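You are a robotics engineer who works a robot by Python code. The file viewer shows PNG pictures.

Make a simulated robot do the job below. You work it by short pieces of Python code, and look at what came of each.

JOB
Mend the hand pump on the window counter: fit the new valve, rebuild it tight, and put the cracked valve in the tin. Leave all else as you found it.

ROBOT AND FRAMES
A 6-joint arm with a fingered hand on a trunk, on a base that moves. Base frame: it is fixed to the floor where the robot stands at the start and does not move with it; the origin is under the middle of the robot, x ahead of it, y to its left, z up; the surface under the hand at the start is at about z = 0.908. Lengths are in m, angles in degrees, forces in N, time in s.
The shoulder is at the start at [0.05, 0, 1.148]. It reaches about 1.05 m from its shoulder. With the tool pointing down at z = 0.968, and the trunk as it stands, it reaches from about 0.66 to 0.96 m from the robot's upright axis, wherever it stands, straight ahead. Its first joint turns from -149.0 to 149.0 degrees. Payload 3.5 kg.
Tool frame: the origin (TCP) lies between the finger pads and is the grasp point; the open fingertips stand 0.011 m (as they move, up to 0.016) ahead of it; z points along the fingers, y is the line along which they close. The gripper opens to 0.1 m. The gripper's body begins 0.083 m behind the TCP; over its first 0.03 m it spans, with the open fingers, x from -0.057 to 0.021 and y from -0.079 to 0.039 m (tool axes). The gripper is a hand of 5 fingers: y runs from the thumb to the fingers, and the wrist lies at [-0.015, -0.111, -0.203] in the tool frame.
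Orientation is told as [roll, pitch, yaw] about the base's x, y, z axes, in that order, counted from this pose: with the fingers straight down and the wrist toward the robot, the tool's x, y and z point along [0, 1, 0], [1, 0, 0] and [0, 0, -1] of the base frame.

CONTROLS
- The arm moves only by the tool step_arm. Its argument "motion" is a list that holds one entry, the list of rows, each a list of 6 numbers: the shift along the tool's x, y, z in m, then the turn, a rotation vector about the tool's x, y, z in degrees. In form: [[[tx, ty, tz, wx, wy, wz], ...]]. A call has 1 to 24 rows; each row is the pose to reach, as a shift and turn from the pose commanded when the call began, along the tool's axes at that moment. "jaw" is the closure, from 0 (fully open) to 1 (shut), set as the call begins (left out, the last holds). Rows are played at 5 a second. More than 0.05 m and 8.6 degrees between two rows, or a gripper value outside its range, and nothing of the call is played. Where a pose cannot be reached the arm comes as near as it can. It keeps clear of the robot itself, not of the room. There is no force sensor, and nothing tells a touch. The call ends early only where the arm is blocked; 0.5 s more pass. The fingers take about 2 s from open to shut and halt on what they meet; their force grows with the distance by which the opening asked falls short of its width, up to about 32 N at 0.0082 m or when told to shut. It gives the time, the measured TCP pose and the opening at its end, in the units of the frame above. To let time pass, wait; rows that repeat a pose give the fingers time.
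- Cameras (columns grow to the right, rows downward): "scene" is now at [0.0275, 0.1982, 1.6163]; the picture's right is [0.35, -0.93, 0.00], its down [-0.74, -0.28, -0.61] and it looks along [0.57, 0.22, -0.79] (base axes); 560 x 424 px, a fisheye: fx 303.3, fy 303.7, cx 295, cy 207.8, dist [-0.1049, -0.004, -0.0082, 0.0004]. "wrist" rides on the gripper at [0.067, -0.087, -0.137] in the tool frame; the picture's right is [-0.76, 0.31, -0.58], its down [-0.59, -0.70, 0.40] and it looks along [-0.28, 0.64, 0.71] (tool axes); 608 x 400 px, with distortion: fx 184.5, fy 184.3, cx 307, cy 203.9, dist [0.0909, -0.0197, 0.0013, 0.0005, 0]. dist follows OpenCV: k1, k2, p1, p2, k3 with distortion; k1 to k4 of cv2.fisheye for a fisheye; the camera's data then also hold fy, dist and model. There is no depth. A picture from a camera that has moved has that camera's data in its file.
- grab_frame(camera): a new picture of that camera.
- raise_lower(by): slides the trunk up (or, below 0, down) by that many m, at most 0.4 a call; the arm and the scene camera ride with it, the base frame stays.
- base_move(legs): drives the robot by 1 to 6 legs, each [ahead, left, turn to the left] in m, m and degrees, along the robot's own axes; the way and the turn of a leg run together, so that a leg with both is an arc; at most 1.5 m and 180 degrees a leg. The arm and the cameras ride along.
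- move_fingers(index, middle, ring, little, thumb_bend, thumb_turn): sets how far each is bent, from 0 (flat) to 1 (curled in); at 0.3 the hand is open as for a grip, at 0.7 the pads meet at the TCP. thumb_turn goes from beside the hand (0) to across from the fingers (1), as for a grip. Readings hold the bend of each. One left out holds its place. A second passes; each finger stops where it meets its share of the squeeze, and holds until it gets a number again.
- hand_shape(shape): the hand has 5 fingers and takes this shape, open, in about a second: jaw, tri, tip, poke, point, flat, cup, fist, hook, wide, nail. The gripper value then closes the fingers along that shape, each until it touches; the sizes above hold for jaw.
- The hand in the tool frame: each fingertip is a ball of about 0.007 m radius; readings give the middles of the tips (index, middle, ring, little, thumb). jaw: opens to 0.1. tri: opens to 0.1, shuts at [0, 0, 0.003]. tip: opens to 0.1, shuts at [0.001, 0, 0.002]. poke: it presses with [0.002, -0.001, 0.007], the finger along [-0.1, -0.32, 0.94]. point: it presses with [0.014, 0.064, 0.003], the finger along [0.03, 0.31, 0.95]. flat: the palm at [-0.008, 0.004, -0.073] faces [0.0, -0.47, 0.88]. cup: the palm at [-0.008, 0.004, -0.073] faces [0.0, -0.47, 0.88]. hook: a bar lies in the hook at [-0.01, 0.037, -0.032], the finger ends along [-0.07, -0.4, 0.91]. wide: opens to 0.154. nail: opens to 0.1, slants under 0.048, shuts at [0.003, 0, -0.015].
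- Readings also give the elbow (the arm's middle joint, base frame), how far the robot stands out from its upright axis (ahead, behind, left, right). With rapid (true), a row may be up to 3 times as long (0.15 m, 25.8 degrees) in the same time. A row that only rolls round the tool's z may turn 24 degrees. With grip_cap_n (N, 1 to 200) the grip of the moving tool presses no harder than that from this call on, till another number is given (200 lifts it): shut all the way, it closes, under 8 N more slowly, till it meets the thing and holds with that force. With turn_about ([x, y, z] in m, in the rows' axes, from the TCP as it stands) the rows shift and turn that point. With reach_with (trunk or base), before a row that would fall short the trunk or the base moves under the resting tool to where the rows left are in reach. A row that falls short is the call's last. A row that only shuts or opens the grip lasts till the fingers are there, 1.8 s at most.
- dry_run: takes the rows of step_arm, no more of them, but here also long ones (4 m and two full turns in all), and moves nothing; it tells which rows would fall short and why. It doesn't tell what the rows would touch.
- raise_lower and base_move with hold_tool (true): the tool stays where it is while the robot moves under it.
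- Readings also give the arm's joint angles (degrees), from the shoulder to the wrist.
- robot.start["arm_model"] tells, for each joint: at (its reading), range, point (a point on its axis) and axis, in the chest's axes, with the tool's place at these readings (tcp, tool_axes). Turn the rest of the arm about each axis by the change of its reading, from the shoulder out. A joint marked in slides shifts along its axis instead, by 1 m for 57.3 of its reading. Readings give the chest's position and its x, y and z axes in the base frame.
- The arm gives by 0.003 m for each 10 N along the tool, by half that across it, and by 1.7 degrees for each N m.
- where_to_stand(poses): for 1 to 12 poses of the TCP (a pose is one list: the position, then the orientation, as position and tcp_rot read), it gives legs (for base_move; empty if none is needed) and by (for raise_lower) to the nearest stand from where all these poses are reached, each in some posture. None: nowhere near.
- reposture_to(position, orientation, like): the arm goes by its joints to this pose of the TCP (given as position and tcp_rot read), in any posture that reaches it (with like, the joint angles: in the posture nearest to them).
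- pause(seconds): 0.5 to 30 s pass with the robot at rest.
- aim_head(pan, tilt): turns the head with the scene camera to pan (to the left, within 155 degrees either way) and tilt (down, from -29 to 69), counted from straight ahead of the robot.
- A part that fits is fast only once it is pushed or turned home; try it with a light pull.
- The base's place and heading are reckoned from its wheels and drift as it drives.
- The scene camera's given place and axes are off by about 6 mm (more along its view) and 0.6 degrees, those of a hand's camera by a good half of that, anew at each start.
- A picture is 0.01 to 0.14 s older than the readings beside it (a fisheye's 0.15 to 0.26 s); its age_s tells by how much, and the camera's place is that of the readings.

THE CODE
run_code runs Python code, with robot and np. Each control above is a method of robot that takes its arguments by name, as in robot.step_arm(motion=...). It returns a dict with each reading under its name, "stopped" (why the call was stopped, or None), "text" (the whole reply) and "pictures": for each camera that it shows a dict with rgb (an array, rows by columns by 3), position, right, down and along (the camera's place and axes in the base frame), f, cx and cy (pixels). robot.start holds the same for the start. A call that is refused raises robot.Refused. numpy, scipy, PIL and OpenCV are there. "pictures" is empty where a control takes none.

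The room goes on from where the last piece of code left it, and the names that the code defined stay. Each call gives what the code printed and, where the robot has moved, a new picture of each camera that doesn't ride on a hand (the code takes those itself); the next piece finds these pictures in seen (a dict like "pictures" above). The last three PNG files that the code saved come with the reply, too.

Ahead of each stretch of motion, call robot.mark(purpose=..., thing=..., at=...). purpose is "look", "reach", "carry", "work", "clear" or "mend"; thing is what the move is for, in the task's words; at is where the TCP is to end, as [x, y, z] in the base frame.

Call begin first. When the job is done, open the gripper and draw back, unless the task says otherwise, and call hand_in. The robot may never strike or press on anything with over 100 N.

Request:
begin()

```text
The code runs in /workdir/runs/start0.
clock: 0.0
position: [0.747, -0.1852, 1.089]
tcp_rot: [0.1, 0.0, 0.0]
finger_gap: 0.1002
shape: jaw
bend: [0.3, 0.3, 0.3, 0.3, 0.3, 0.98]
fingertips: [[0.0062, 0.0556, -0.0003], [-0.0102, 0.0575, 0.0042], [-0.0278, 0.0564, -0.0002], [-0.0423, 0.053, -0.021], [-0.0004, -0.058, 0.0029]]
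joint angles: [18.8, 102.9, 0.0, 8.9, 12.1, -67.9, -19.8]
elbow: [0.5446, -0.1677, 1.2664]
trunk travel left (down, up): [-0.643, 0.067]
robot x, y, heading: [-0.0009, 0.0002, -0.0]
stands out: [0.818, 0.31, 0.31, 0.31]
chest position: [-0.0006, 0.0, 1.1478]
chest axes: [[1.0, 0.0, 0.0005], [0.0, 1.0, -0.0002], [-0.0005, 0.0002, 1.0]]
head pan, tilt: [20.8, 52.2]
at 0 s; pictures: scene
```

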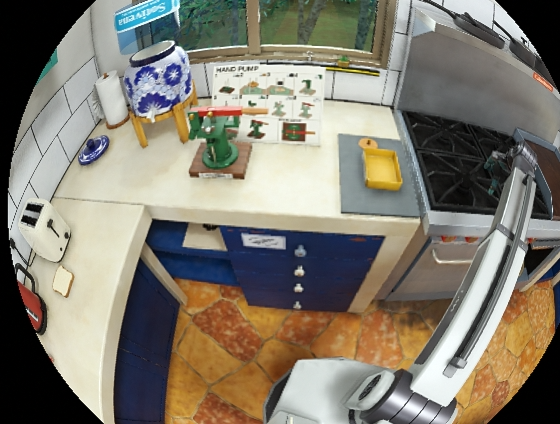

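```python
import cv2, json
from PIL import Image
print(robot.start.keys())
for k,v in robot.start.items():
    if k not in ('pictures','text'): print(k, v)
p=robot.start['pictures']['scene']
print({k:v for k,v in p.items() if k!='rgb'})
im=Image.fromarray(p['rgb'])
im.crop((170,50,350,200)).resize((1080,900),Image.LANCZOS).save('a.png')
im.crop((320,110,440,230)).resize((840,840),Image.LANCZOS).save('b.png')
w=robot.grab_frame(camera='wrist')
print(w['text'])
print({k:v for k,v in w['pictures']['wrist'].items() if k!='rgb'})
Image.fromarray(w['pictures']['wrist']['rgb']).resize((1216,800),Image.LANCZOS).save('c.png')
```

```text
dict_keys(['stopped', 'text', 'clock', 'position', 'tcp_rot', 'finger_gap', 'shape', 'bend', 'fingertips', 'joint angles', 'elbow', 'trunk travel left (down, up)', 'robot x, y, heading', 'stands out', 'chest position', 'chest axes', 'head pan, tilt', 'pictures', 'arm_model'])
stopped None
clock 0.0
position [0.747, -0.1852, 1.089]
tcp_rot [0.1, 0.0, 0.0]
finger_gap 0.1002
shape jaw
bend [0.3, 0.3, 0.3, 0.3, 0.3, 0.98]
fingertips [[0.0062, 0.0556, -0.0003], [-0.0102, 0.0575, 0.0042], [-0.0278, 0.0564, -0.0002], [-0.0423, 0.053, -0.021], [-0.0004, -0.058, 0.0029]]
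joint angles [18.8, 102.9, 0.0, 8.9, 12.1, -67.9, -19.8]
elbow [0.5446, -0.1677, 1.2664]
trunk travel left (down, up) [-0.643, 0.067]
robot x, y, heading [-0.0009, 0.0002, -0.0]
stands out [0.818, 0.31, 0.31, 0.31]
chest position [-0.0006, 0.0, 1.1478]
chest axes [[1.0, 0.0, 0.0005], [0.0, 1.0, -0.0002], [-0.0005, 0.0002, 1.0]]
head pan, tilt [20.8, 52.2]
arm_model {'at': [18.8, 102.92, 0.0, 8.93, 12.08, -67.86, -19.82], 'range': [[-147.0, 147.0], [38.0, 138.0], [0.0, 0.0], [0.0, 19.0], [-164.0, 164.0], [-115.0, 115.0], [-172.0, 172.0]], 'point': [[0.0505, -0.0002, -0.1297], [0.0506, -0.0003, 0.0003], [0.3828, -0.1134, 0.0806], [0.5452, -0.1686, 0.1198], [0.5452, -0.1686, 0.1198], [0.6375, -0.2, 0.1421], [0.6766, -0.2, 0.0902]], 'axis': [[-0.0005, 0.0002, -1.0], [-0.3222, -0.9467, -0.0001], [0.0, 0.0, 0.0], [0.9228, -0.3141, 0.223], [0.9228, -0.3141, 0.223], [-0.2709, -0.9407, -0.204], [0.6014, 0.0001, -0.7989]], 'slides': [False, False, False, True, False, False, False], 'tcp': [0.7486, -0.185, -0.0609], 'tool_axes': [[0.0001, 1.0, 0.0001], [1.0, -0.0001, -0.0005], [-0.0005, 0.0001, -1.0]]}
{'position': array([0.0275, 0.1982, 1.6163]), 'right': array([ 3.550e-01, -9.349e-01,  4.000e-04]), 'down': array([-0.7385, -0.2807, -0.613 ]), 'along': array([ 0.5732,  0.2173, -0.7901]), 'f': 303.3, 'cx': 295.0, 'cy': 207.8, 'fy': 303.7, 'dist': array([-0.1049, -0.004 , -0.0082,  0.0004]), 'model': 'fisheye', 'age_s': 0.22}
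taken
{'position': array([ 0.6611, -0.1168,  1.2245]), 'right': array([ 0.3064, -0.7572,  0.5769]), 'down': array([-0.703 , -0.5886, -0.3992]), 'along': array([ 0.6418, -0.2833, -0.7127]), 'f': 184.5, 'cx': 307.0, 'cy': 203.9, 'fy': 184.3, 'dist': array([ 0.0909, -0.0197,  0.0013,  0.0005,  0.    ]), 'model': 'radial', 'age_s': 0.044}
at 0 s; pictures: a.png, b.png, c.png
```

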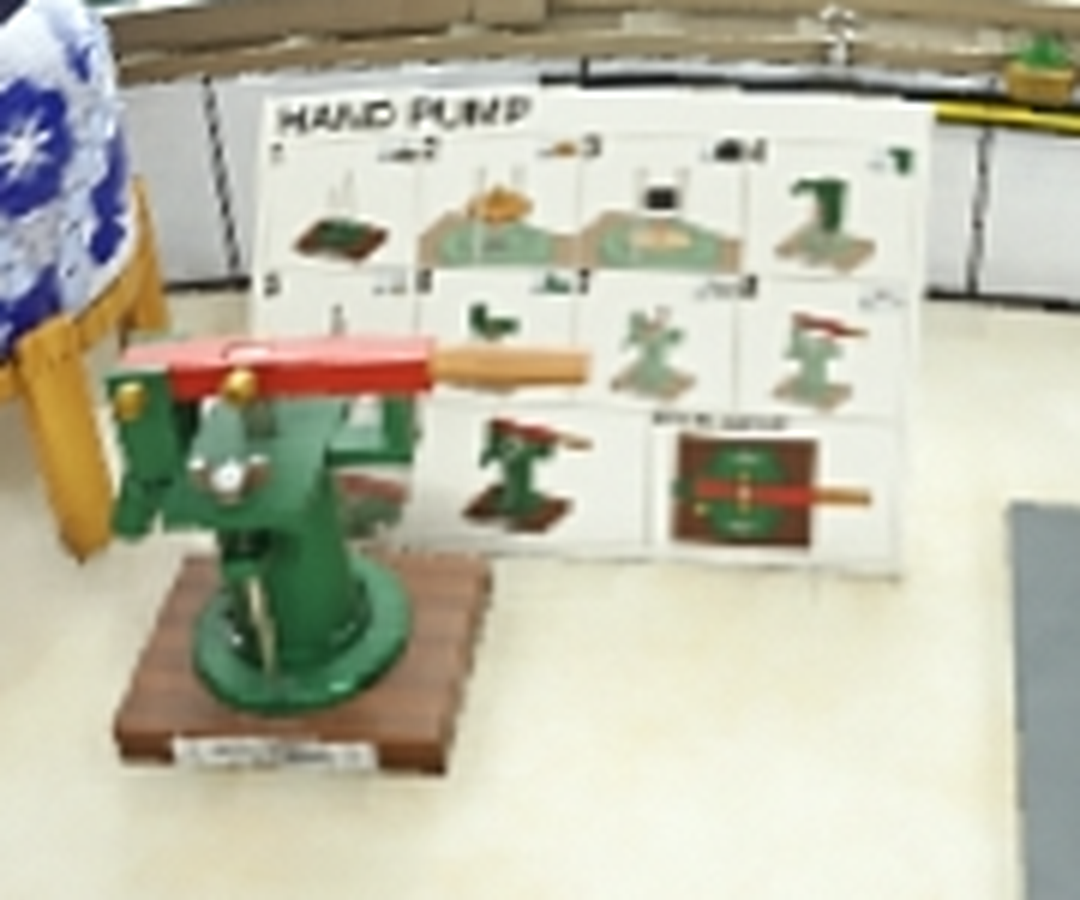

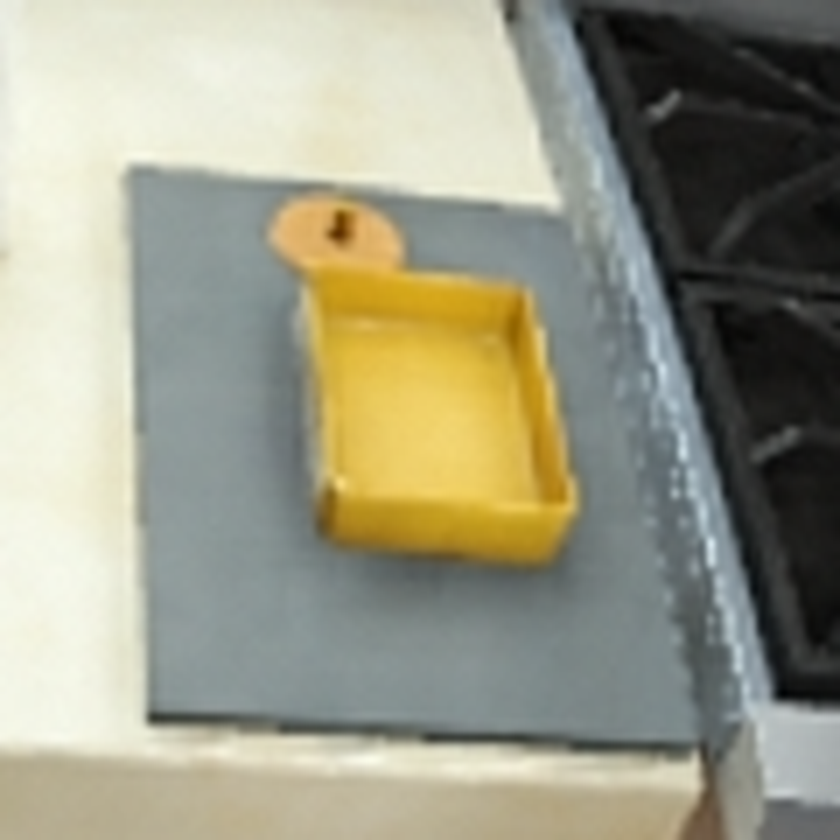

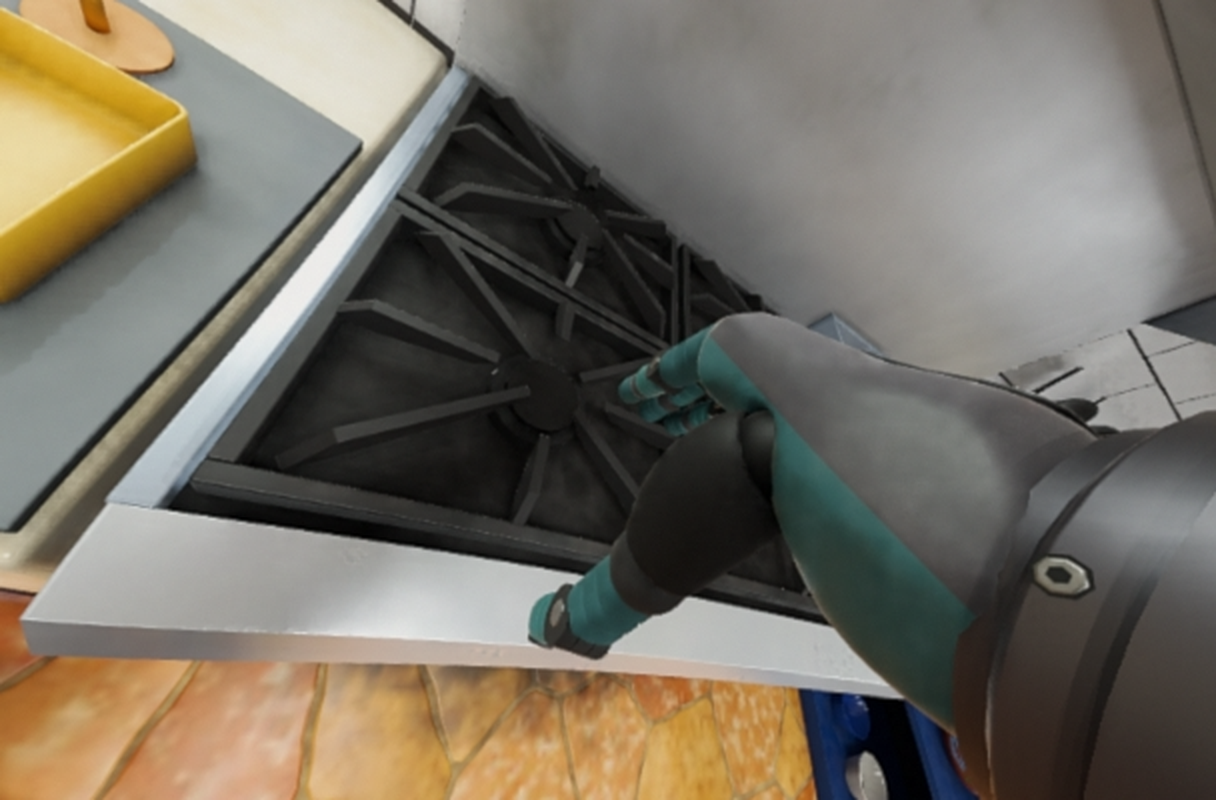

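```python
from scipy.spatial.transform import Rotation as Rot
np.set_printoptions(precision=4,suppress=True)
def K_(p): return np.array([[p['f'],0,p['cx']],[0,p.get('fy',p['f']),p['cy']],[0,0,1.]])
def Rc(p):
    M=np.array([p['right'],p['down'],p['along']],float).T
    u,s,vt=np.linalg.svd(M); return u@vt
def ray(p,uv):
    uv=np.array(uv,float).reshape(-1,1,2)
    if p['model']=='fisheye': n=cv2.fisheye.undistortPoints(uv,K_(p),np.array(p['dist'],float))
    else: n=cv2.undistortPointsIter(uv,K_(p),np.array(p['dist'],float),None,None,(3,100,1e-9))
    n=n.reshape(-1,2); d=np.c_[n,np.ones(len(n))]@Rc(p).T
    d/=np.linalg.norm(d,axis=1)[:,None]
    return d[0] if len(d)==1 else d
def proj(p,X):
    X=np.array(X,float).reshape(-1,3); c=(X-p['position'])@Rc(p)
    if p['model']=='fisheye': uv,_=cv2.fisheye.projectPoints(c.reshape(-1,1,3),np.zeros(3),np.zeros(3),K_(p),np.array(p['dist'],float))
    else: uv,_=cv2.projectPoints(c.reshape(-1,1,3),np.zeros(3),np.zeros(3),K_(p),np.array(p['dist'],float))
    uv=uv.reshape(-1,2); return uv[0] if len(uv)==1 else uv
def onz(p,uv,z):
    d=ray(p,uv); o=np.array(p['position']); 
    if d.ndim==1: return o+d*(z-o[2])/d[2]
    return o+d*((z-o[2])/d[:,2])[:,None]
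def tri(obs):
    A=np.zeros((3,3));b=np.zeros(3)
    for p,uv in obs:
        d=ray(p,uv);M=np.eye(3)-np.outer(d,d);A+=M;b+=M@np.array(p['position'])
    X=np.linalg.solve(A,b)
    return X,[np.round(proj(p,X)-np.array(uv),1) for p,uv in obs]
def crop(p,box,s,name,grid=True,step=None,pts=None):
    from PIL import ImageDraw
    im=Image.fromarray(p['rgb']).crop(box).resize((int((box[2]-box[0])*s),int((box[3]-box[1])*s)),Image.BICUBIC)
    d=ImageDraw.Draw(im)
    if grid:
        step=step or (10 if s>=5 else 20 if s>=3 else 50)
        for x in range((box[0]//step+1)*step,box[2],step):
            X=(x-box[0]+.5)*s; d.line([(X,0),(X,8)],fill=(255,0,255)); d.text((X+2,8),str(x),fill=(255,0,255))
        for y in range((box[1]//step+1)*step,box[3],step):
            Y=(y-box[1]+.5)*s; d.line([(0,Y),(8,Y)],fill=(255,0,255)); d.text((10,Y-5),str(y),fill=(255,0,255))
    if pts is not None:
        for u,v in np.array(pts).reshape(-1,2):
            X=(u-box[0]+.5)*s;Y=(v-box[1]+.5)*s; d.ellipse([X-1.5,Y-1.5,X+1.5,Y+1.5],fill=(0,255,255))
    im.save(name)
S0=robot.start['pictures']['scene']
for n,uv in dict(bFL=(189.5,176),bFR=(244,178.5),bBR=(252,147),matBL=(338,133),matFL=(341,213),matFR=(419,217),matBR=(400,140),valve=(368,144),tinFL=(366,188),tinFR=(399,190),cardR=(320,146),cedgeL=(150,205),cedge=(300,212),cedgeR=(419,218),back=(350,101),lcounter=(118,280),lc2=(115,420)).items():
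    print(n,onz(S0,uv,0.908))
```

```text
bFL [0.5417 0.7812 0.908 ]
bFR [0.5951 0.5909 0.908 ]
bBR [0.7458 0.6368 0.908 ]
matBL [0.9378 0.3677 0.908 ]
matFL [0.5714 0.2594 0.908 ]
matFR [0.6449 0.0184 0.908 ]
matBR [1.0044 0.126  0.908 ]
valve [0.9199 0.245  0.908 ]
tinFL [0.6971 0.209  0.908 ]
tinFR [0.7318 0.1    0.908 ]
cardR [0.8364 0.4087 0.908 ]
cedgeL [0.3809 0.8484 0.908 ]
cedge [0.532  0.3738 0.908 ]
cedgeR [0.641 0.018 0.908]
back [1.1978 0.3773 0.908 ]
lcounter [0.1008 0.7886 0.908 ]
lc2 [-0.337   0.5969  0.908 ]
at 0 s; pictures: none, as the robot has not moved
```

```python
import time
TH=np.radians(17.4)
U=np.array([np.cos(TH),np.sin(TH),0]);V=np.array([-np.sin(TH),np.cos(TH),0]);Z=np.array([0,0,1.])
def c2b(c): return c[0]*U+c[1]*V+c[2]*Z
def b2c(X): X=np.array(X); return np.stack([X@U,X@V,X@Z],-1)
def onu(p,uv,u):
    d=ray(p,uv);o=np.array(p['position']); return o+d*(u-o@U)/(d@U)
for n,uv in dict(bFL=(189.5,176),bFR=(244,178.5),bBR=(252,147),matBL=(338,133),matFL=(341,213),matFR=(419,217),matBR=(400,140),valve=(368,144),tinFL=(366,188),tinFR=(399,190),cardR=(320,146),cedgeL=(150,205),cedge=(300,212),cedgeR=(419,218),back=(350,101),lcounter=(118,280),lc2=(115,420),leg=(183,143)).items():
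    print(n,b2c(onz(S0,uv,0.908)))
for n,uv in dict(leverL=(191,110),leverR=(268,111),rod=(211,110),spout=(191,138)).items():
    print(n,b2c(onu(S0,uv,0.82)))
print(b2c(onu(S0,(325,68),1.0)),b2c(onu(S0,(214,66),1.0)))
# super-sampled picture
fr=[robot.grab_frame(camera='scene')['pictures']['scene'] for i in range(8)]
avg=np.mean([f['rgb'] for f in fr],0).astype(np.uint8)
Sa=dict(fr[0]);Sa['rgb']=avg
crop(Sa,(180,55,335,185),7,'a.png')
```

```text
bFL [0.7505 0.5835 0.908 ]
bFR [0.7445 0.3859 0.908 ]
bBR [0.9021 0.3847 0.908 ]
matBL [1.0049 0.0704 0.908 ]
matFL [0.6229 0.0767 0.908 ]
matFR [ 0.6209 -0.1753  0.908 ]
matBR [ 0.9961 -0.1801  0.908 ]
valve [ 0.9511 -0.0413  0.908 ]
tinFL [ 0.7276 -0.0091  0.908 ]
tinFR [ 0.7282 -0.1234  0.908 ]
cardR [0.9203 0.1399 0.908 ]
cedgeL [0.6172 0.6956 0.908 ]
cedge [0.6195 0.1976 0.908 ]
cedgeR [ 0.617  -0.1746  0.908 ]
back [1.2558 0.0018 0.908 ]
lcounter [0.332  0.7223 0.908 ]
lc2 [-0.1431  0.6703  0.908 ]
leg [0.9294 0.6717 0.908 ]
leverL [0.82   0.5463 1.1358]
leverR [0.82   0.3033 1.1231]
rod [0.82   0.4792 1.1312]
spout [0.82   0.5719 1.0209]
[1.     0.1363 1.1907] [1.     0.5124 1.2042]
at 0 s; pictures: a.png
```

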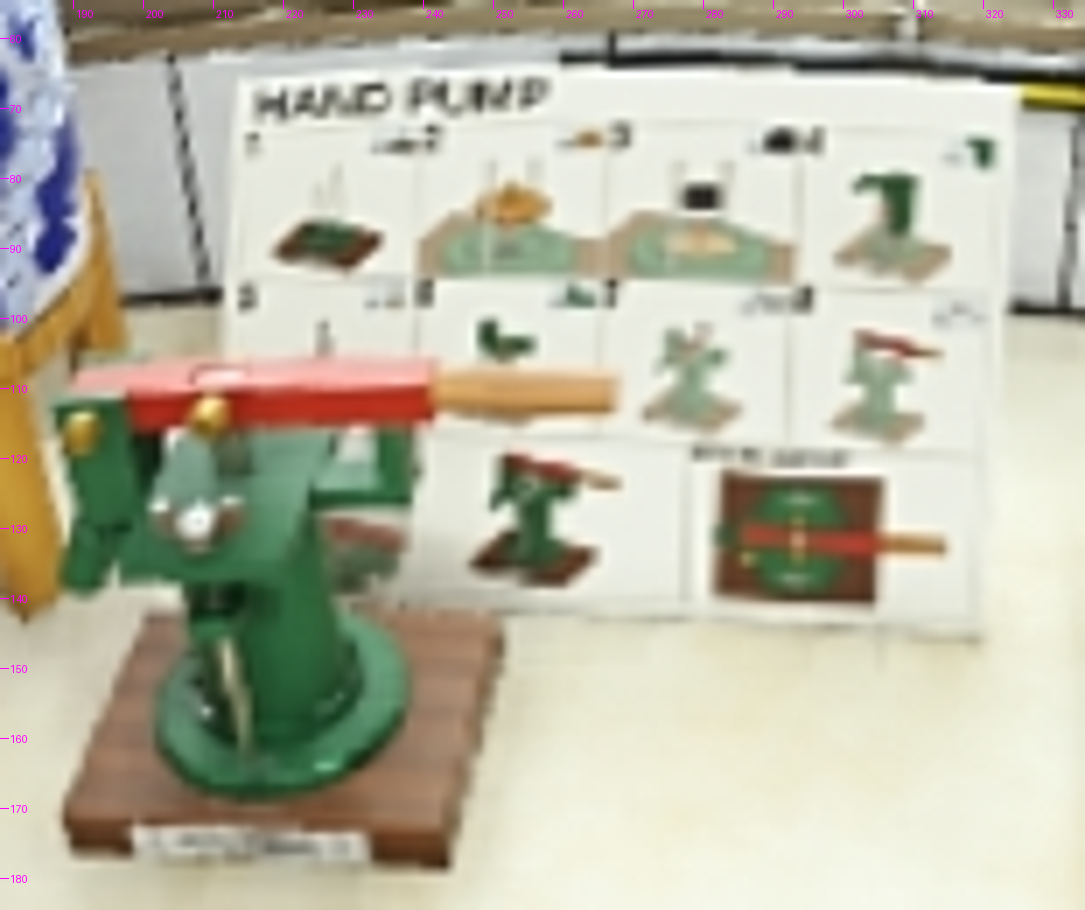

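```python
AM=robot.start['arm_model']
R0=np.array([[0,1,0],[1,0,0],[0,0,-1.]]).T
def rpy2R(r): return Rot.from_euler('xyz',r,degrees=True).as_matrix()@R0
def R2rpy(R): return Rot.from_matrix(R@R0.T).as_euler('xyz',degrees=True)
def Rax(ax,deg): ax=np.array(ax,float); return Rot.from_rotvec(ax/np.linalg.norm(ax)*np.radians(deg)).as_matrix()
def fk(q):
    T=np.eye(4)
    for i in range(7):
        d=q[i]-AM['at'][i]; ax=np.array(AM['axis'][i]); 
        if np.linalg.norm(ax)<.5: continue
        M=np.eye(4)
        if AM['slides'][i]: M[:3,3]=ax*d/57.3
        else:
            R=Rax(ax,d);pt=np.array(AM['point'][i]);M[:3,:3]=R;M[:3,3]=pt-R@pt
        T=T@M
    return T[:3,:3]@np.array(AM['tcp'])+T[:3,3], T[:3,:3]@np.array(AM['tool_axes']).T
WR=np.array([-0.015,-0.111,-0.203]); AX6=np.array([0,0.6014,0.7989])
def ikq(P,R,bx,by,hd,cz):
    # closed-form: returns pan, lift, slide-length, roll, pitch, roll2 (both branches)
    Rb=Rax(Z,hd); w=Rb.T@(P+R@WR-np.array([bx,by,cz]))-np.array([0.0505,0,0]); Rr=Rb.T@R
    L=np.linalg.norm(w); pan=-np.degrees(np.arctan2(w[1],w[0])); lift=90+np.degrees(np.arcsin(w[2]/L)); sl=8.93+(L-0.636)*57.3
    p0,Rz_=fk([pan,lift,0,sl,0,0,0])
    a=w/L; t=Rr@AX6
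    # joint5 axis at roll=0
    y5=Rax(Z,-(pan-18.8))@np.array([-0.3222,-0.9467,0]); up=np.cross(y5,a)
    pit=-np.degrees(np.arccos(np.clip(a@t,-1,1)))
    perp=-(t-a*(a@t)); r4=np.degrees(np.arctan2(np.cross(up,perp)@a,up@perp))
    p1,R1=fk([pan,lift,0,sl,r4,pit,0])
    r6=np.degrees(Rot.from_matrix(R1.T@Rr).as_rotvec()@AX6)
    return np.array([pan,lift,0,sl,r4,pit,r6])
print(ikq(np.array(robot.start['position']),rpy2R(robot.start['tcp_rot']),-0.0009,0,0,1.1478))
def Rdown(yaw): return Rax(Z,np.degrees(TH)+yaw)@R0   # yaw relative to the counter normal
for su,sv in [(0.05,0.25),(0.12,0.25),(0.12,0.33),(0.18,0.3)]:
    b=c2b([su,sv,0]); print('stand',su,sv)
    for n,c,yaws in [('nutF',(0.77,0.47,1.10),(-120,-90,0,90,120)),('nutB',(0.89,0.47,1.10),(-120,-90,0,90,120)),('valve',(0.83,0.47,0.95),(-90,0,90)),('high',(0.83,0.47,1.3),(-90,0,90)),('new',(0.95,-0.04,0.93),(-60,0,)),('tin',(0.8,-0.06,0.94),(0,)),('lay',(0.7,0.25,0.93),(0,90))]:
        for y in yaws: print('  ',n,y,np.round(ikq(c2b(c),Rdown(y),b[0],b[1],17.4,1.21)[[0,1,3,4,5,6]],0))
```

```text
[ 18.8812 103.0959   0.       8.947   12.1897 -68.1126 -19.8388]
stand 0.05 0.25
   nutF -120 [ -24.   97.   18.  -25. -125.  135.]
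   nutF -90 [ -27.   97.   15.  -35. -112.  108.]
   nutF 0 [-20.  99.   7. -13. -64.  22.]
   nutF 90 [ -9.  98.  13.  36. -91. -78.]
   nutF 120 [ -10.   97.   16.   36. -108. -102.]
   nutB -120 [ -21.   96.   24.  -27. -123.  132.]
   nutB -90 [ -23.   96.   21.  -36. -109.  105.]
   nutB 0 [-17.  97.  13. -11. -62.  19.]
   nutB 90 [ -8.  97.  19.  37. -91. -80.]
   nutB 120 [  -9.   96.   23.   36. -108. -104.]
   valve -90 [ -25.   86.   18.  -34. -101.  113.]
   valve 0 [-18.  85.  10. -14. -50.  24.]
   valve 90 [ -8.  86.  16.  37. -82. -86.]
   high -90 [ -25.  110.   21.  -40. -121.   97.]
   high 0 [-18. 114.  13. -11. -79.  17.]
   high 90 [  -8.  111.   19.   37. -102.  -71.]
   new -60 [ 14.  85.  19. -30. -60.  55.]
   new 0 [ 22.  84.  18.  17. -51. -29.]
   tin 0 [ 29.  84.  11.  21. -53. -37.]
   lay 0 [  2.  81.   1.   2. -44.  -3.]
   lay 90 [  10.   83.    9.   36.  -90. -102.]
stand 0.12 0.25
   nutF -120 [ -27.   97.   14.  -24. -127.  137.]
   nutF -90 [ -30.   98.   11.  -35. -114.  110.]
   nutF 0 [-23. 100.   3. -15. -66.  25.]
   nutF 90 [-10.  98.   9.  36. -91. -77.]
   nutF 120 [ -11.   98.   12.   37. -108. -101.]
   nutB -120 [ -23.   96.   20.  -26. -125.  133.]
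   nutB -90 [ -25.   97.   17.  -36. -110.  107.]
   nutB 0 [-19.  98.  10. -12. -63.  21.]
   nutB 90 [ -8.  97.  15.  37. -91. -79.]
   nutB 120 [  -9.   97.   19.   36. -108. -103.]
   valve -90 [ -27.   86.   14.  -33. -102.  115.]
   valve 0 [-20.  84.   6. -16. -50.  27.]
   valve 90 [ -9.  85.  12.  37. -81. -86.]
   high -90 [ -27.  112.   17.  -40. -124.   98.]
   high 0 [-20. 117.  10. -12. -82.  18.]
   high 90 [  -9.  113.   15.   38. -103.  -69.]
   new -60 [ 16.  84.  15. -29. -59.  54.]
   new 0 [ 25.  84.  15.  19. -51. -32.]
   tin 0 [ 32.  84.   8.  23. -54. -41.]
   lay 0 [  2.  80.  -3.   2. -43.  -3.]
   lay 90 [  12.   82.    5.   36.  -91. -104.]
stand 0.12 0.33
   nutF -120 [ -21.   98.   12.  -28. -125.  130.]
   nutF -90 [ -23.   98.    9.  -36. -111.  104.]
   nutF 0 [-14. 100.   2.  -9. -65.  16.]
   nutF 90 [ -3.  99.   8.  37. -95. -83.]
   nutF 120 [  -4.   98.   11.   36. -112. -106.]
   nutB -120 [ -18.   97.   19.  -29. -122.  128.]
   nutB -90 [ -20.   97.   16.  -36. -107.  102.]
   nutB 0 [-12.  99.   8.  -8. -62.  13.]
   nutB 90 [ -2.  97.  15.  37. -94. -84.]
   nutB 120 [  -4.   97.   18.   35. -111. -108.]
   valve -90 [-21.  85.  12. -35. -99. 110.]
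   valve 0 [-13.  84.   5. -10. -48.  17.]
   valve 90 [ -2.  85.  11.  37. -85. -91.]
   high -90 [ -21.  113.   16.  -41. -121.   92.]
   high 0 [-13. 118.   9.  -8. -81.  11.]
   high 90 [  -2.  113.   15.   39. -107.  -74.]
   new -60 [ 22.  84.  17. -27. -57.  48.]
   new 0 [ 30.  84.  17.  22. -53. -38.]
   tin 0 [ 38.  84.  10.  26. -56. -47.]
   lay 0 [ 13.  80.  -3.  11. -44. -18.]
   lay 90 [  19.   82.    6.   35.  -95. -110.]
stand 0.18 0.3
   nutF -120 [ -25.   98.   10.  -25. -127.  135.]
   nutF -90 [ -28.   99.    7.  -35. -114.  108.]
   nutF 0 [-20. 102.  -1. -13. -67.  21.]
   nutF 90 [ -6.  99.   5.  37. -94. -79.]
   nutF 120 [  -8.   99.    8.   36. -110. -103.]
   nutB -120 [ -21.   97.   16.  -27. -124.  131.]
   nutB -90 [ -24.   98.   13.  -36. -110.  105.]
   nutB 0 [-16.  99.   6. -11. -64.  17.]
   nutB 90 [ -5.  98.  12.  37. -93. -81.]
   nutB 120 [  -6.   97.   15.   36. -110. -105.]
   valve -90 [ -26.   85.   10.  -34. -101.  114.]
   valve 0 [-18.  84.   2. -14. -49.  24.]
   valve 90 [ -5.  85.   8.  37. -82. -89.]
   high -90 [ -26.  114.   13.  -41. -124.   95.]
   high 0 [-18. 120.   6. -11. -84.  15.]
   high 90 [  -5.  115.   12.   39. -107.  -70.]
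   new -60 [ 21.  84.  13. -27. -56.  49.]
   new 0 [ 30.  84.  13.  22. -53. -39.]
   tin 0 [ 39.  84.   7.  27. -56. -49.]
   lay 0 [ 10.  78.  -6.   9. -42. -15.]
   lay 90 [  18.   81.    2.   35.  -94. -110.]
at 0 s; pictures: none, as the robot has not moved
```

```python
b=c2b([0.08,0.27,0]); th=TH
M=np.array([[np.sin(th),-(1-np.cos(th))],[1-np.cos(th),np.sin(th)]])/th
al=np.linalg.solve(M,b[:2]); print(al)
robot.mark(purpose='reach',thing='hand pump',at=list(c2b([0.827,0.085,1.089])))
r=robot.base_move(legs=[[float(al[0]),float(al[1]),17.4]])
print(r['text'])
r=robot.aim_head(pan=-6,tilt=38)
print(r['text'])
def snap(cam,n=4):
    fr=[robot.grab_frame(camera=cam)['pictures'][cam] for i in range(n)]
    p=dict(fr[-1]);p['rgb']=np.mean([f['rgb'] for f in fr],0).round().astype(np.uint8);return p
S1=snap('scene'); W1=snap('wrist')
print({k:v for k,v in S1.items() if k!='rgb'})
Image.fromarray(W1['rgb']).resize((1216,800),Image.LANCZOS).save('c.png')
```

```text
[0.0384 0.2801]
clock: 2.3
position: [0.7652, 0.3203, 1.0865]
tcp_rot: [-0.1, -0.1, 16.9]
finger_gap: 0.1002
shape: jaw
bend: [0.3, 0.3, 0.3, 0.3, 0.3, 0.98]
fingertips: [[0.0062, 0.0556, -0.0003], [-0.0102, 0.0575, 0.0042], [-0.0278, 0.0564, -0.0002], [-0.0423, 0.053, -0.021], [-0.0004, -0.058, 0.0029]]
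joint angles: [18.8, 102.9, 0.0, 8.9, 12.1, -67.8, -19.8]
elbow: [0.5669, 0.2779, 1.268]
trunk travel left (down, up): [-0.643, 0.067]
robot x, y, heading: [-0.0028, 0.2807, 16.9]
stands out: [0.818, 0.333, 0.31, 0.31]
chest position: [-0.0039, 0.2802, 1.147]
chest axes: [[0.9571, 0.2898, 0.0005], [-0.2898, 0.9571, -0.0004], [-0.0006, 0.0002, 1.0]]
head pan, tilt: [20.8, 52.2]
clock: 3.6
position: [0.7656, 0.3187, 1.0882]
tcp_rot: [0.0, -0.1, 16.9]
finger_gap: 0.1002
shape: jaw
bend: [0.3, 0.3, 0.3, 0.3, 0.3, 0.98]
fingertips: [[0.0062, 0.0556, -0.0003], [-0.0102, 0.0575, 0.0042], [-0.0278, 0.0564, -0.0002], [-0.0423, 0.053, -0.021], [-0.0004, -0.058, 0.0029]]
joint angles: [18.8, 102.9, 0.0, 8.9, 12.1, -67.8, -19.8]
elbow: [0.5647, 0.2748, 1.2708]
trunk travel left (down, up): [-0.643, 0.067]
robot x, y, heading: [-0.0027, 0.2803, 16.9]
stands out: [0.818, 0.333, 0.31, 0.31]
chest position: [-0.0045, 0.2799, 1.1484]
chest axes: [[0.9572, 0.2895, 0.0005], [-0.2895, 0.9572, -0.0002], [-0.0006, 0.0001, 1.0]]
head pan, tilt: [-6.0, 37.9]
{'position': array([-0.0074,  0.4464,  1.6376]), 'right': array([ 0.188 , -0.9822,  0.0002]), 'down': array([-0.6035, -0.1156, -0.789 ]), 'along': array([ 0.7749,  0.1482, -0.6144]), 'f': 303.3, 'cx': 295.0, 'cy': 207.8, 'fy': 303.7, 'dist': array([-0.1049, -0.004 , -0.0082,  0.0004]), 'model': 'fisheye', 'age_s': 0.218}
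at 4 s; pictures: scene, c.png
```

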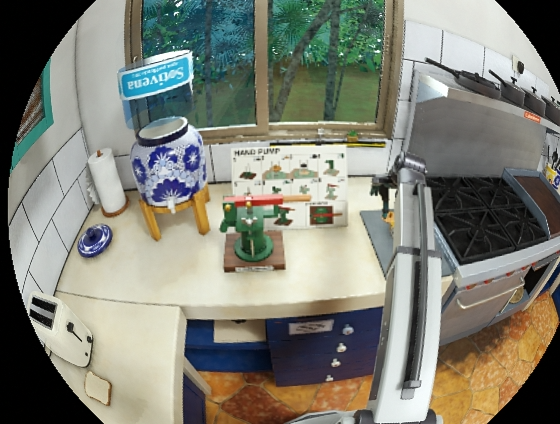

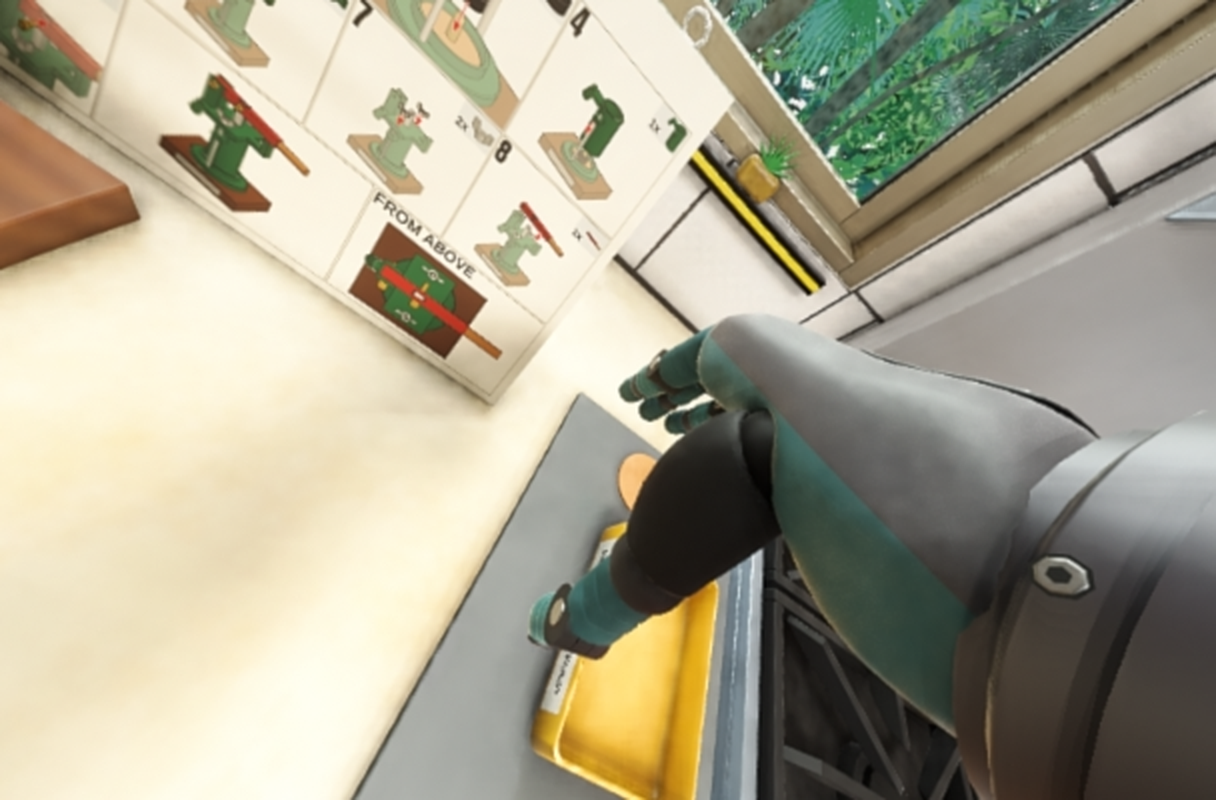

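```python
from PIL import ImageDraw
def plane_view(p,O,ex,ey,xr,yr,res,name=None,tick=0.01,pts=None):
    # orthographic resample of plane O+x*ex+y*ey (base frame); x to the right, y up
    xs=np.arange(xr[0],xr[1],res); ys=np.arange(yr[1],yr[0],-res)
    gx,gy=np.meshgrid(xs,ys); X=O+gx[...,None]*ex+gy[...,None]*ey
    uv=proj(p,X.reshape(-1,3)).reshape(gx.shape+(2,)).astype(np.float32)
    c=((X-p['position'])@Rc(p)); bad=(c[...,2]<=0.01)|(np.hypot(c[...,0],c[...,1])>2.3*c[...,2])
    uv[bad]=-10
    im=cv2.remap(p['rgb'],uv[...,0],uv[...,1],cv2.INTER_CUBIC)
    im=Image.fromarray(im); d=ImageDraw.Draw(im)
    if tick:
        for x in np.arange(np.ceil(xr[0]/tick)*tick,xr[1],tick):
            X=(x-xr[0])/res; d.line([(X,0),(X,8)],fill=(255,0,255)); d.text((X+2,8),'%.0f'%(abs(x)*1000),fill=(255,0,255))
        for y in np.arange(np.ceil(yr[0]/tick)*tick,yr[1],tick):
            Y=(yr[1]-y)/res; d.line([(0,Y),(8,Y)],fill=(255,0,255)); d.text((10,Y-5),'%.0f'%(y*1000),fill=(255,0,255))
    if pts is not None:
        for x,y in pts:
            X=(x-xr[0])/res;Y=(yr[1]-y)/res; d.ellipse([X-2,Y-2,X+2,Y+2],fill=(0,255,255))
    if name: im.save(name)
    return im
def front(p,u,vr,zr,res,name=None,tick=0.01): # looking along +u ; labels are v and z
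    return plane_view(p,u*U,-V,Z,(-vr[1],-vr[0]),zr,res,name,tick)
def top(p,z,vr,ur,res,name=None,tick=0.01):
    return plane_view(p,z*Z,-V,U,(-vr[1],-vr[0]),ur,res,name,tick)
crop(S1,(210,135,360,280),7,'a.png')
tl=np.radians(15)
plane_view(W1,c2b([0.92,0,0.908]),-V,np.cos(tl)*Z+np.sin(tl)*U,(-0.5,-0.1),(0,0.3),0.0003,'b.png',0.05)
```

```text
at 4 s; pictures: a.png, b.png
```

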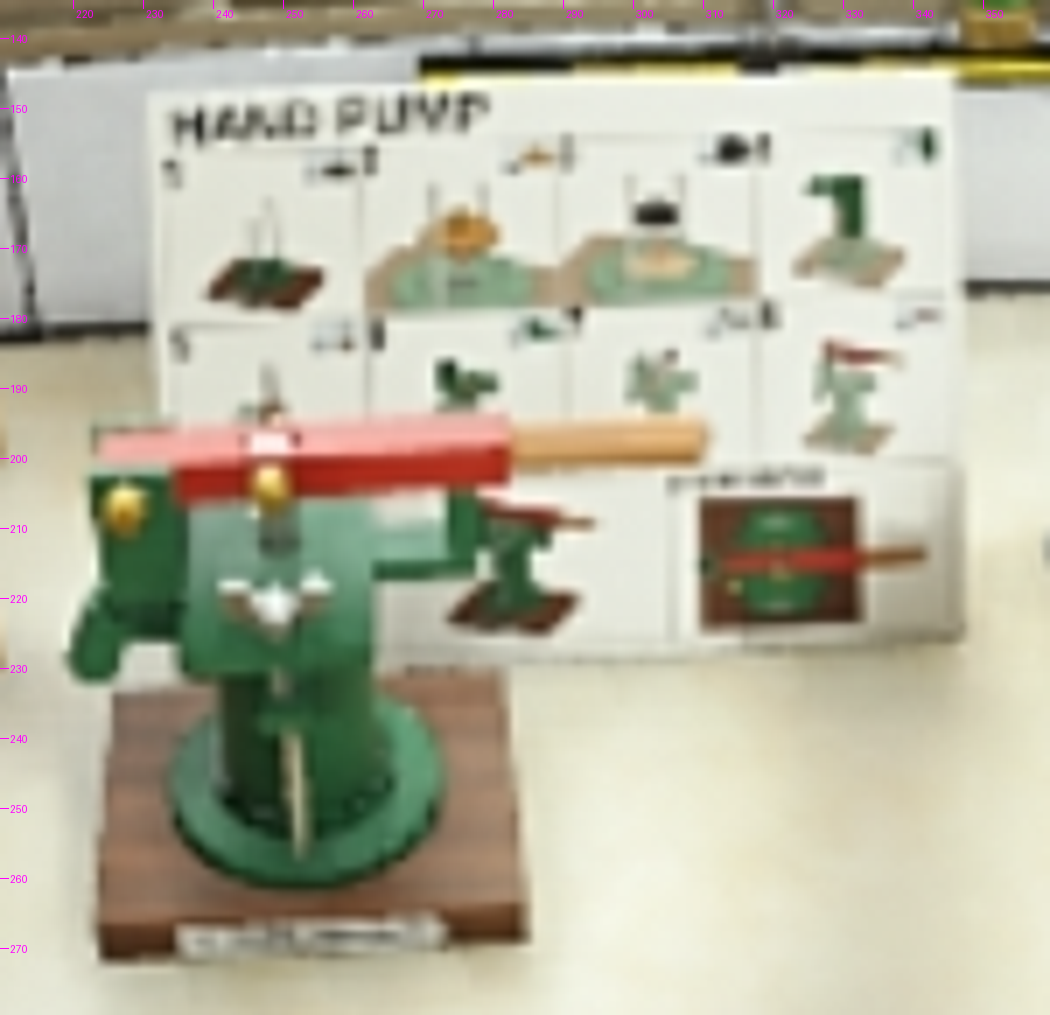

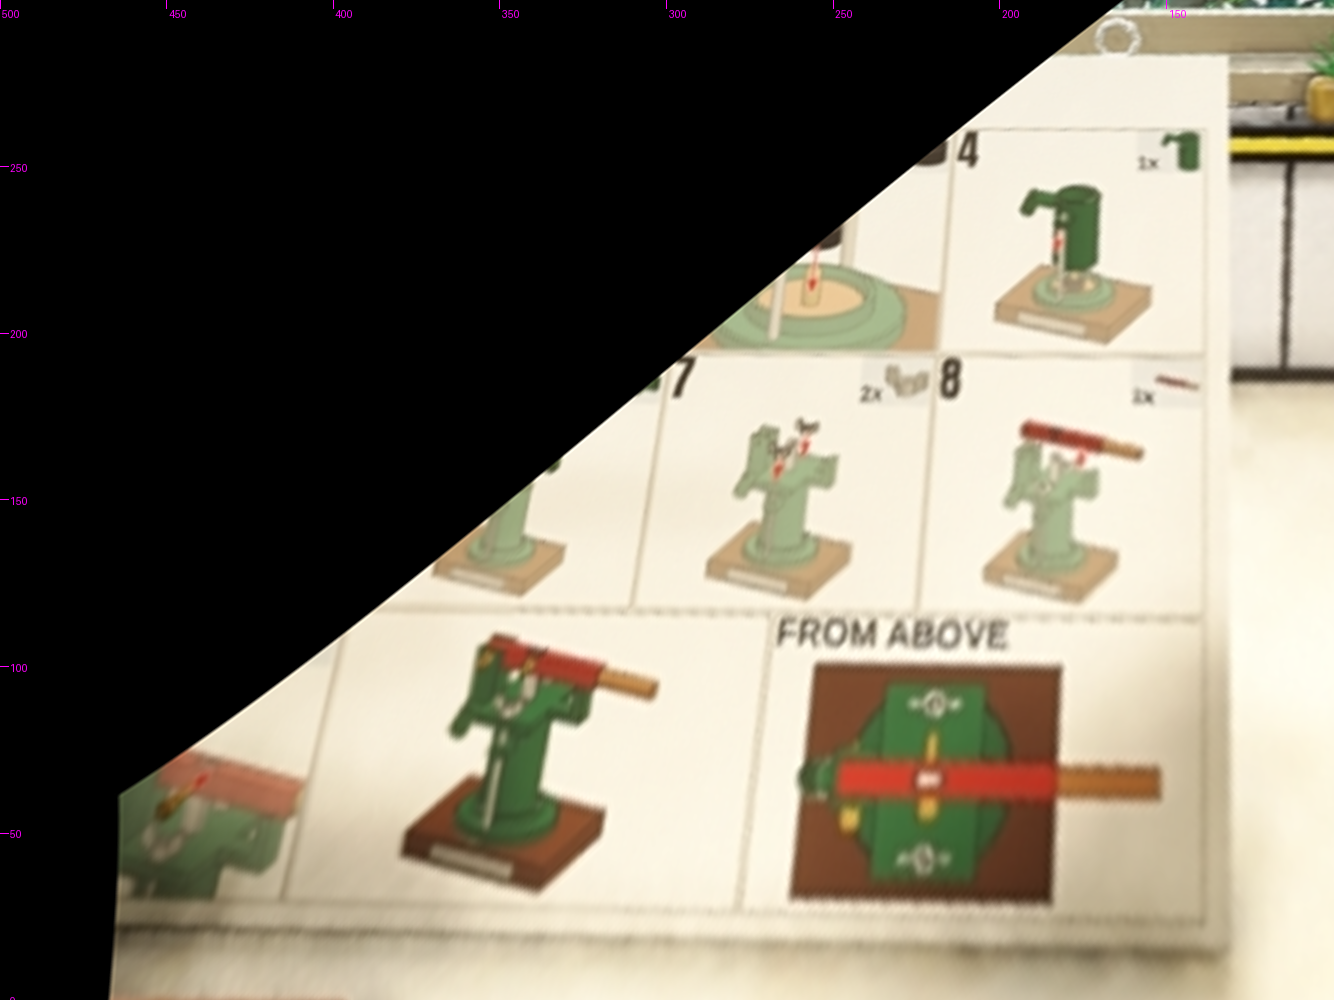

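```python
for n,a,b_ in [('pivotpin',(189,115.6),(225.2,206.6)),('rodpin',(207.7,113.1),(245.8,203.5)),('nutF',(205.5,128.7),(246.3,220)),('leverEnd',(266.5,110.5),(308,197)),('red/wood',(240,110),(280,198.5)),('bFL',(187.5,176.5),(221.5,271.5)),('bFR',(242,178),(283,268.5)),('cardTL',(212,65.5),(228.5,147)),('cardTR',(324,66.5),(343.5,144.3)),('cardBR',(318.5,145.5),(345,225.5)),('spout',(189.5,137),(221,229)),('studfoot',(213,162),(250.5,256.5))]:
    X,e=tri([(S0,a),(S1,b_)]); print(n,b2c(X),e)
```

```text
pivotpin [0.801  0.5476 1.129 ] [array([ 0.1, -0.4]), array([-0. ,  0.5])]
rodpin [0.8142 0.4892 1.125 ] [array([ 0.1, -0.3]), array([-0. ,  0.3])]
nutF [0.7767 0.4906 1.094 ] [array([ 0.1, -0.7]), array([-0.1,  0.8])]
leverEnd [0.8307 0.3091 1.1198] [array([ 0.1, -0.5]), array([-0. ,  0.6])]
red/wood [0.8323 0.3905 1.1206] [array([ 0.1, -0.4]), array([-0. ,  0.4])]
bFL [0.7554 0.5935 0.9036] [array([ 0.1, -0.7]), array([-0.1,  0.7])]
bFR [0.7533 0.3944 0.9033] [array([ 0.1, -0.5]), array([-0. ,  0.6])]
cardTL [1.0995 0.5553 1.1664] [array([ 0.1, -0.9]), array([-0.1,  1. ])]
cardTR [1.1023 0.135  1.1517] [array([ 0.1, -0.5]), array([-0. ,  0.6])]
cardBR [0.947  0.144  0.8903] [array([ 0.1, -0.6]), array([-0. ,  0.6])]
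spout [0.8256 0.5783 1.024 ] [array([ 0.1, -0.7]), array([-0.1,  0.8])]
studfoot [0.7744 0.4927 0.9512] [array([-0. ,  0.2]), array([ 0. , -0.2])]
at 4 s; pictures: none, as the robot has not moved
```

```python
from scipy.spatial.transform import Slerp
ST={'r':r}
def meas(r=None):
    r=r or ST['r']; return np.array(r['position']),rpy2R(r['tcp_rot'])
ST['P'],ST['R']=meas(r)
CAMP=np.array([0.067,-0.087,-0.137])
_P,_R=meas(r); CAMP=_R.T@(W1['position']-_P); CAMR=_R.T@Rc(W1); print(CAMP,CAMR)
def vcam(P,R):
    p=dict(W1);M=R@CAMR;p.update(position=P+R@CAMP,right=M[:,0],down=M[:,1],along=M[:,2]);return p
def ik(P,R,r=None):
    r=r or ST['r']; x,y,h=r['robot x, y, heading']; return ikq(P,R,x,y,h,r['chest position'][2])
def ang(Ra,Rb): return np.degrees(np.linalg.norm(Rot.from_matrix(Ra.T@Rb).as_rotvec()))
def plan(wps,v=0.035,w=7.0,blend=0.6,P0=None,R0_=None,ease=True):
    # wps: (P,R[,v]) ; returns poses, one a row, corners rounded
    Ps=[ST['P'] if P0 is None else P0];Rs=[ST['R'] if R0_ is None else R0_];ts=[0.]
    for wp in wps:
        P=np.array(wp[0],float);R=wp[1] if wp[1] is not None else Rs[-1];vv=wp[2] if len(wp)>2 else v
        ts.append(ts[-1]+max(np.linalg.norm(P-Ps[-1])/vv,ang(Rs[-1],R)/w,1e-3));Ps.append(P);Rs.append(R)
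    T=ts[-1];Ps=np.array(Ps);sl=Slerp(ts,Rot.from_matrix(np.array(Rs)))
    h=blend if ease else 0
    n=max(1,int(np.ceil(T+2*h-1e-6)));out=[]
    for k in range(1,n+1):
        t=-h+(T+2*h)*k/n; tt=np.clip(t+np.linspace(-h,h,9),0,T)
        P=np.array([np.interp(tt,ts,Ps[:,i]).mean() for i in range(3)]);R=sl(tt).mean().as_matrix();out.append((P,R))
    return out
def rows_of(poses,P0,R0_):
    return [list(map(float,np.r_[R0_.T@(P-P0),np.degrees(Rot.from_matrix(R0_.T@R).as_rotvec())])) for P,R in poses]
def check(poses):
    q=np.array([ik(P,R) for P,R in poses]); return 'rows %d; pan %.0f..%.0f lift %.0f..%.0f slide %.1f..%.1f r4 %.0f..%.0f pitch %.0f..%.0f r6 %.0f..%.0f'%((len(q),)+tuple(x for i in (0,1,3,4,5,6) for x in (q[:,i].min(),q[:,i].max())))
def status(r=None):
    r=r or ST['r'];P,R=meas(r)
    e=np.degrees(Rot.from_matrix(R@ST['R'].T).as_rotvec())
    print('t',r['clock'],'tcp(c)',b2c(P),'err mm',np.round(b2c(P-ST['P'])*1000,1),'rot err',np.round(b2c(e),1),'gap',r['finger_gap'],'stop',r['stopped'],'q',r['joint angles'],'chestz',r['chest position'][2])
def play(poses,jaw=None,cap=None,quiet=False,**kw):
    i=0
    while i<len(poses):
        ch=poses[i:i+24];a=dict(motion=[rows_of(ch,ST['P'],ST['R'])],**kw)
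        if i==0:
            if jaw is not None:a['jaw']=float(jaw)
            if cap is not None:a['grip_cap_n']=cap
        r=robot.step_arm(**a);ST['r']=r;ST['P'],ST['R']=ch[-1];i+=24
        if r['stopped']:
            print('STOPPED',r['text']);break
    if not quiet: status()
    return r
def move(wps,v=0.035,w=7.0,jaw=None,cap=None,blend=0.6,quiet=False,**kw): return play(plan(wps,v,w,blend),jaw,cap,quiet,**kw)
def mark(purpose,thing,at): robot.mark(purpose=purpose,thing=thing,at=[float(x) for x in at])
key=dict(s9=(0.97,0.5,0.96),s1=(1.07,0.5,1.13),s5=(1.02,0.5,1.05),s4=(1.07,0.18,1.13),pivot=(0.80,0.548,1.125),rod=(0.81,0.49,1.125),nut=(0.777,0.49,1.09),label=(0.755,0.49,0.92))
for c,yaw in [((0.76,0.25,1.17),30),((0.78,0.27,1.19),40),((0.76,0.3,1.18),30),((0.74,0.33,1.16),40)]:
    p=vcam(c2b(c),Rdown(yaw));print(c,yaw,b2c(p['position']),ik(c2b(c),Rdown(yaw)))
    print({k:np.round(proj(p,c2b(x))).tolist() for k,x in key.items()})
```

```text
[ 0.0679 -0.0859 -0.1363] [[-0.7576 -0.5872 -0.2852]
 [ 0.3056 -0.7051  0.6399]
 [-0.5768  0.3976  0.7136]]
(0.76, 0.25, 1.17) 30 [0.6516 0.2658 1.3063] [  8.5893 112.342    0.       6.3426  22.4785 -82.6428 -36.0346]
{'s9': [264.0, 141.0], 's1': [329.0, 88.0], 's5': [295.0, 115.0], 's4': [404.0, 209.0], 'pivot': [189.0, 34.0], 'rod': [220.0, 75.0], 'nut': [189.0, 94.0], 'label': [164.0, 166.0]}
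(0.78, 0.27, 1.19) 40 [0.6705 0.2668 1.3263] [  7.5166 112.9187   0.       8.4776  26.6042 -86.5937 -43.3226]
{'s9': [276.0, 162.0], 's1': [342.0, 122.0], 's5': [308.0, 143.0], 's4': [408.0, 248.0], 'pivot': [218.0, 72.0], 'rod': [238.0, 106.0], 'nut': [209.0, 120.0], 'label': [180.0, 178.0]}
(0.76, 0.3, 1.18) 30 [0.6516 0.3158 1.3163] [  3.3516 113.4494   0.       6.2678  19.7756 -81.9353 -31.0907]
{'s9': [272.0, 159.0], 's1': [337.0, 111.0], 's5': [303.0, 135.0], 's4': [412.0, 231.0], 'pivot': [208.0, 75.0], 'rod': [237.0, 113.0], 'nut': [207.0, 131.0], 'label': [177.0, 191.0]}
(0.74, 0.33, 1.16) 40 [0.6305 0.3268 1.2963] [  1.7225 111.921    0.       5.4249  24.006  -83.4016 -38.8903]
{'s9': [301.0, 175.0], 's1': [372.0, 136.0], 's5': [336.0, 156.0], 's4': [446.0, 268.0], 'pivot': [265.0, 96.0], 'rod': [285.0, 130.0], 'nut': [256.0, 144.0], 'label': [214.0, 195.0]}
at 4 s; pictures: none, as the robot has not moved
```

```python
tgt=c2b((0.80,0.27,1.18))
mark('reach','pump lever pin (reading the manual on the way)',tgt)
move([(tgt,Rdown(40))])
W2=snap('wrist');S2=snap('scene')
Image.fromarray(W2['rgb']).resize((1216,800),Image.LANCZOS).save('c.png')
tl=np.radians(30)
plane_view(W2,c2b([0.93,0,0.908]),-V,np.cos(tl)*Z+np.sin(tl)*U,(-0.57,-0.12),(0,0.32),0.00033,'b.png',0.05)
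crop(W2,(150,40,350,220),6,'a.png')
```

```text
t 6.4 tcp(c) [0.8004 0.273  1.1786] err mm [ 0.4  3.  -1.4] rot err [-0.1  0.2 -0.1] gap 0.1002 stop None q [6.9, 111.3, 0.0, 9.5, 26.4, -85.0, -43.6] chestz 1.1484
at 6 s; pictures: scene, c.png, b.png, a.png
```

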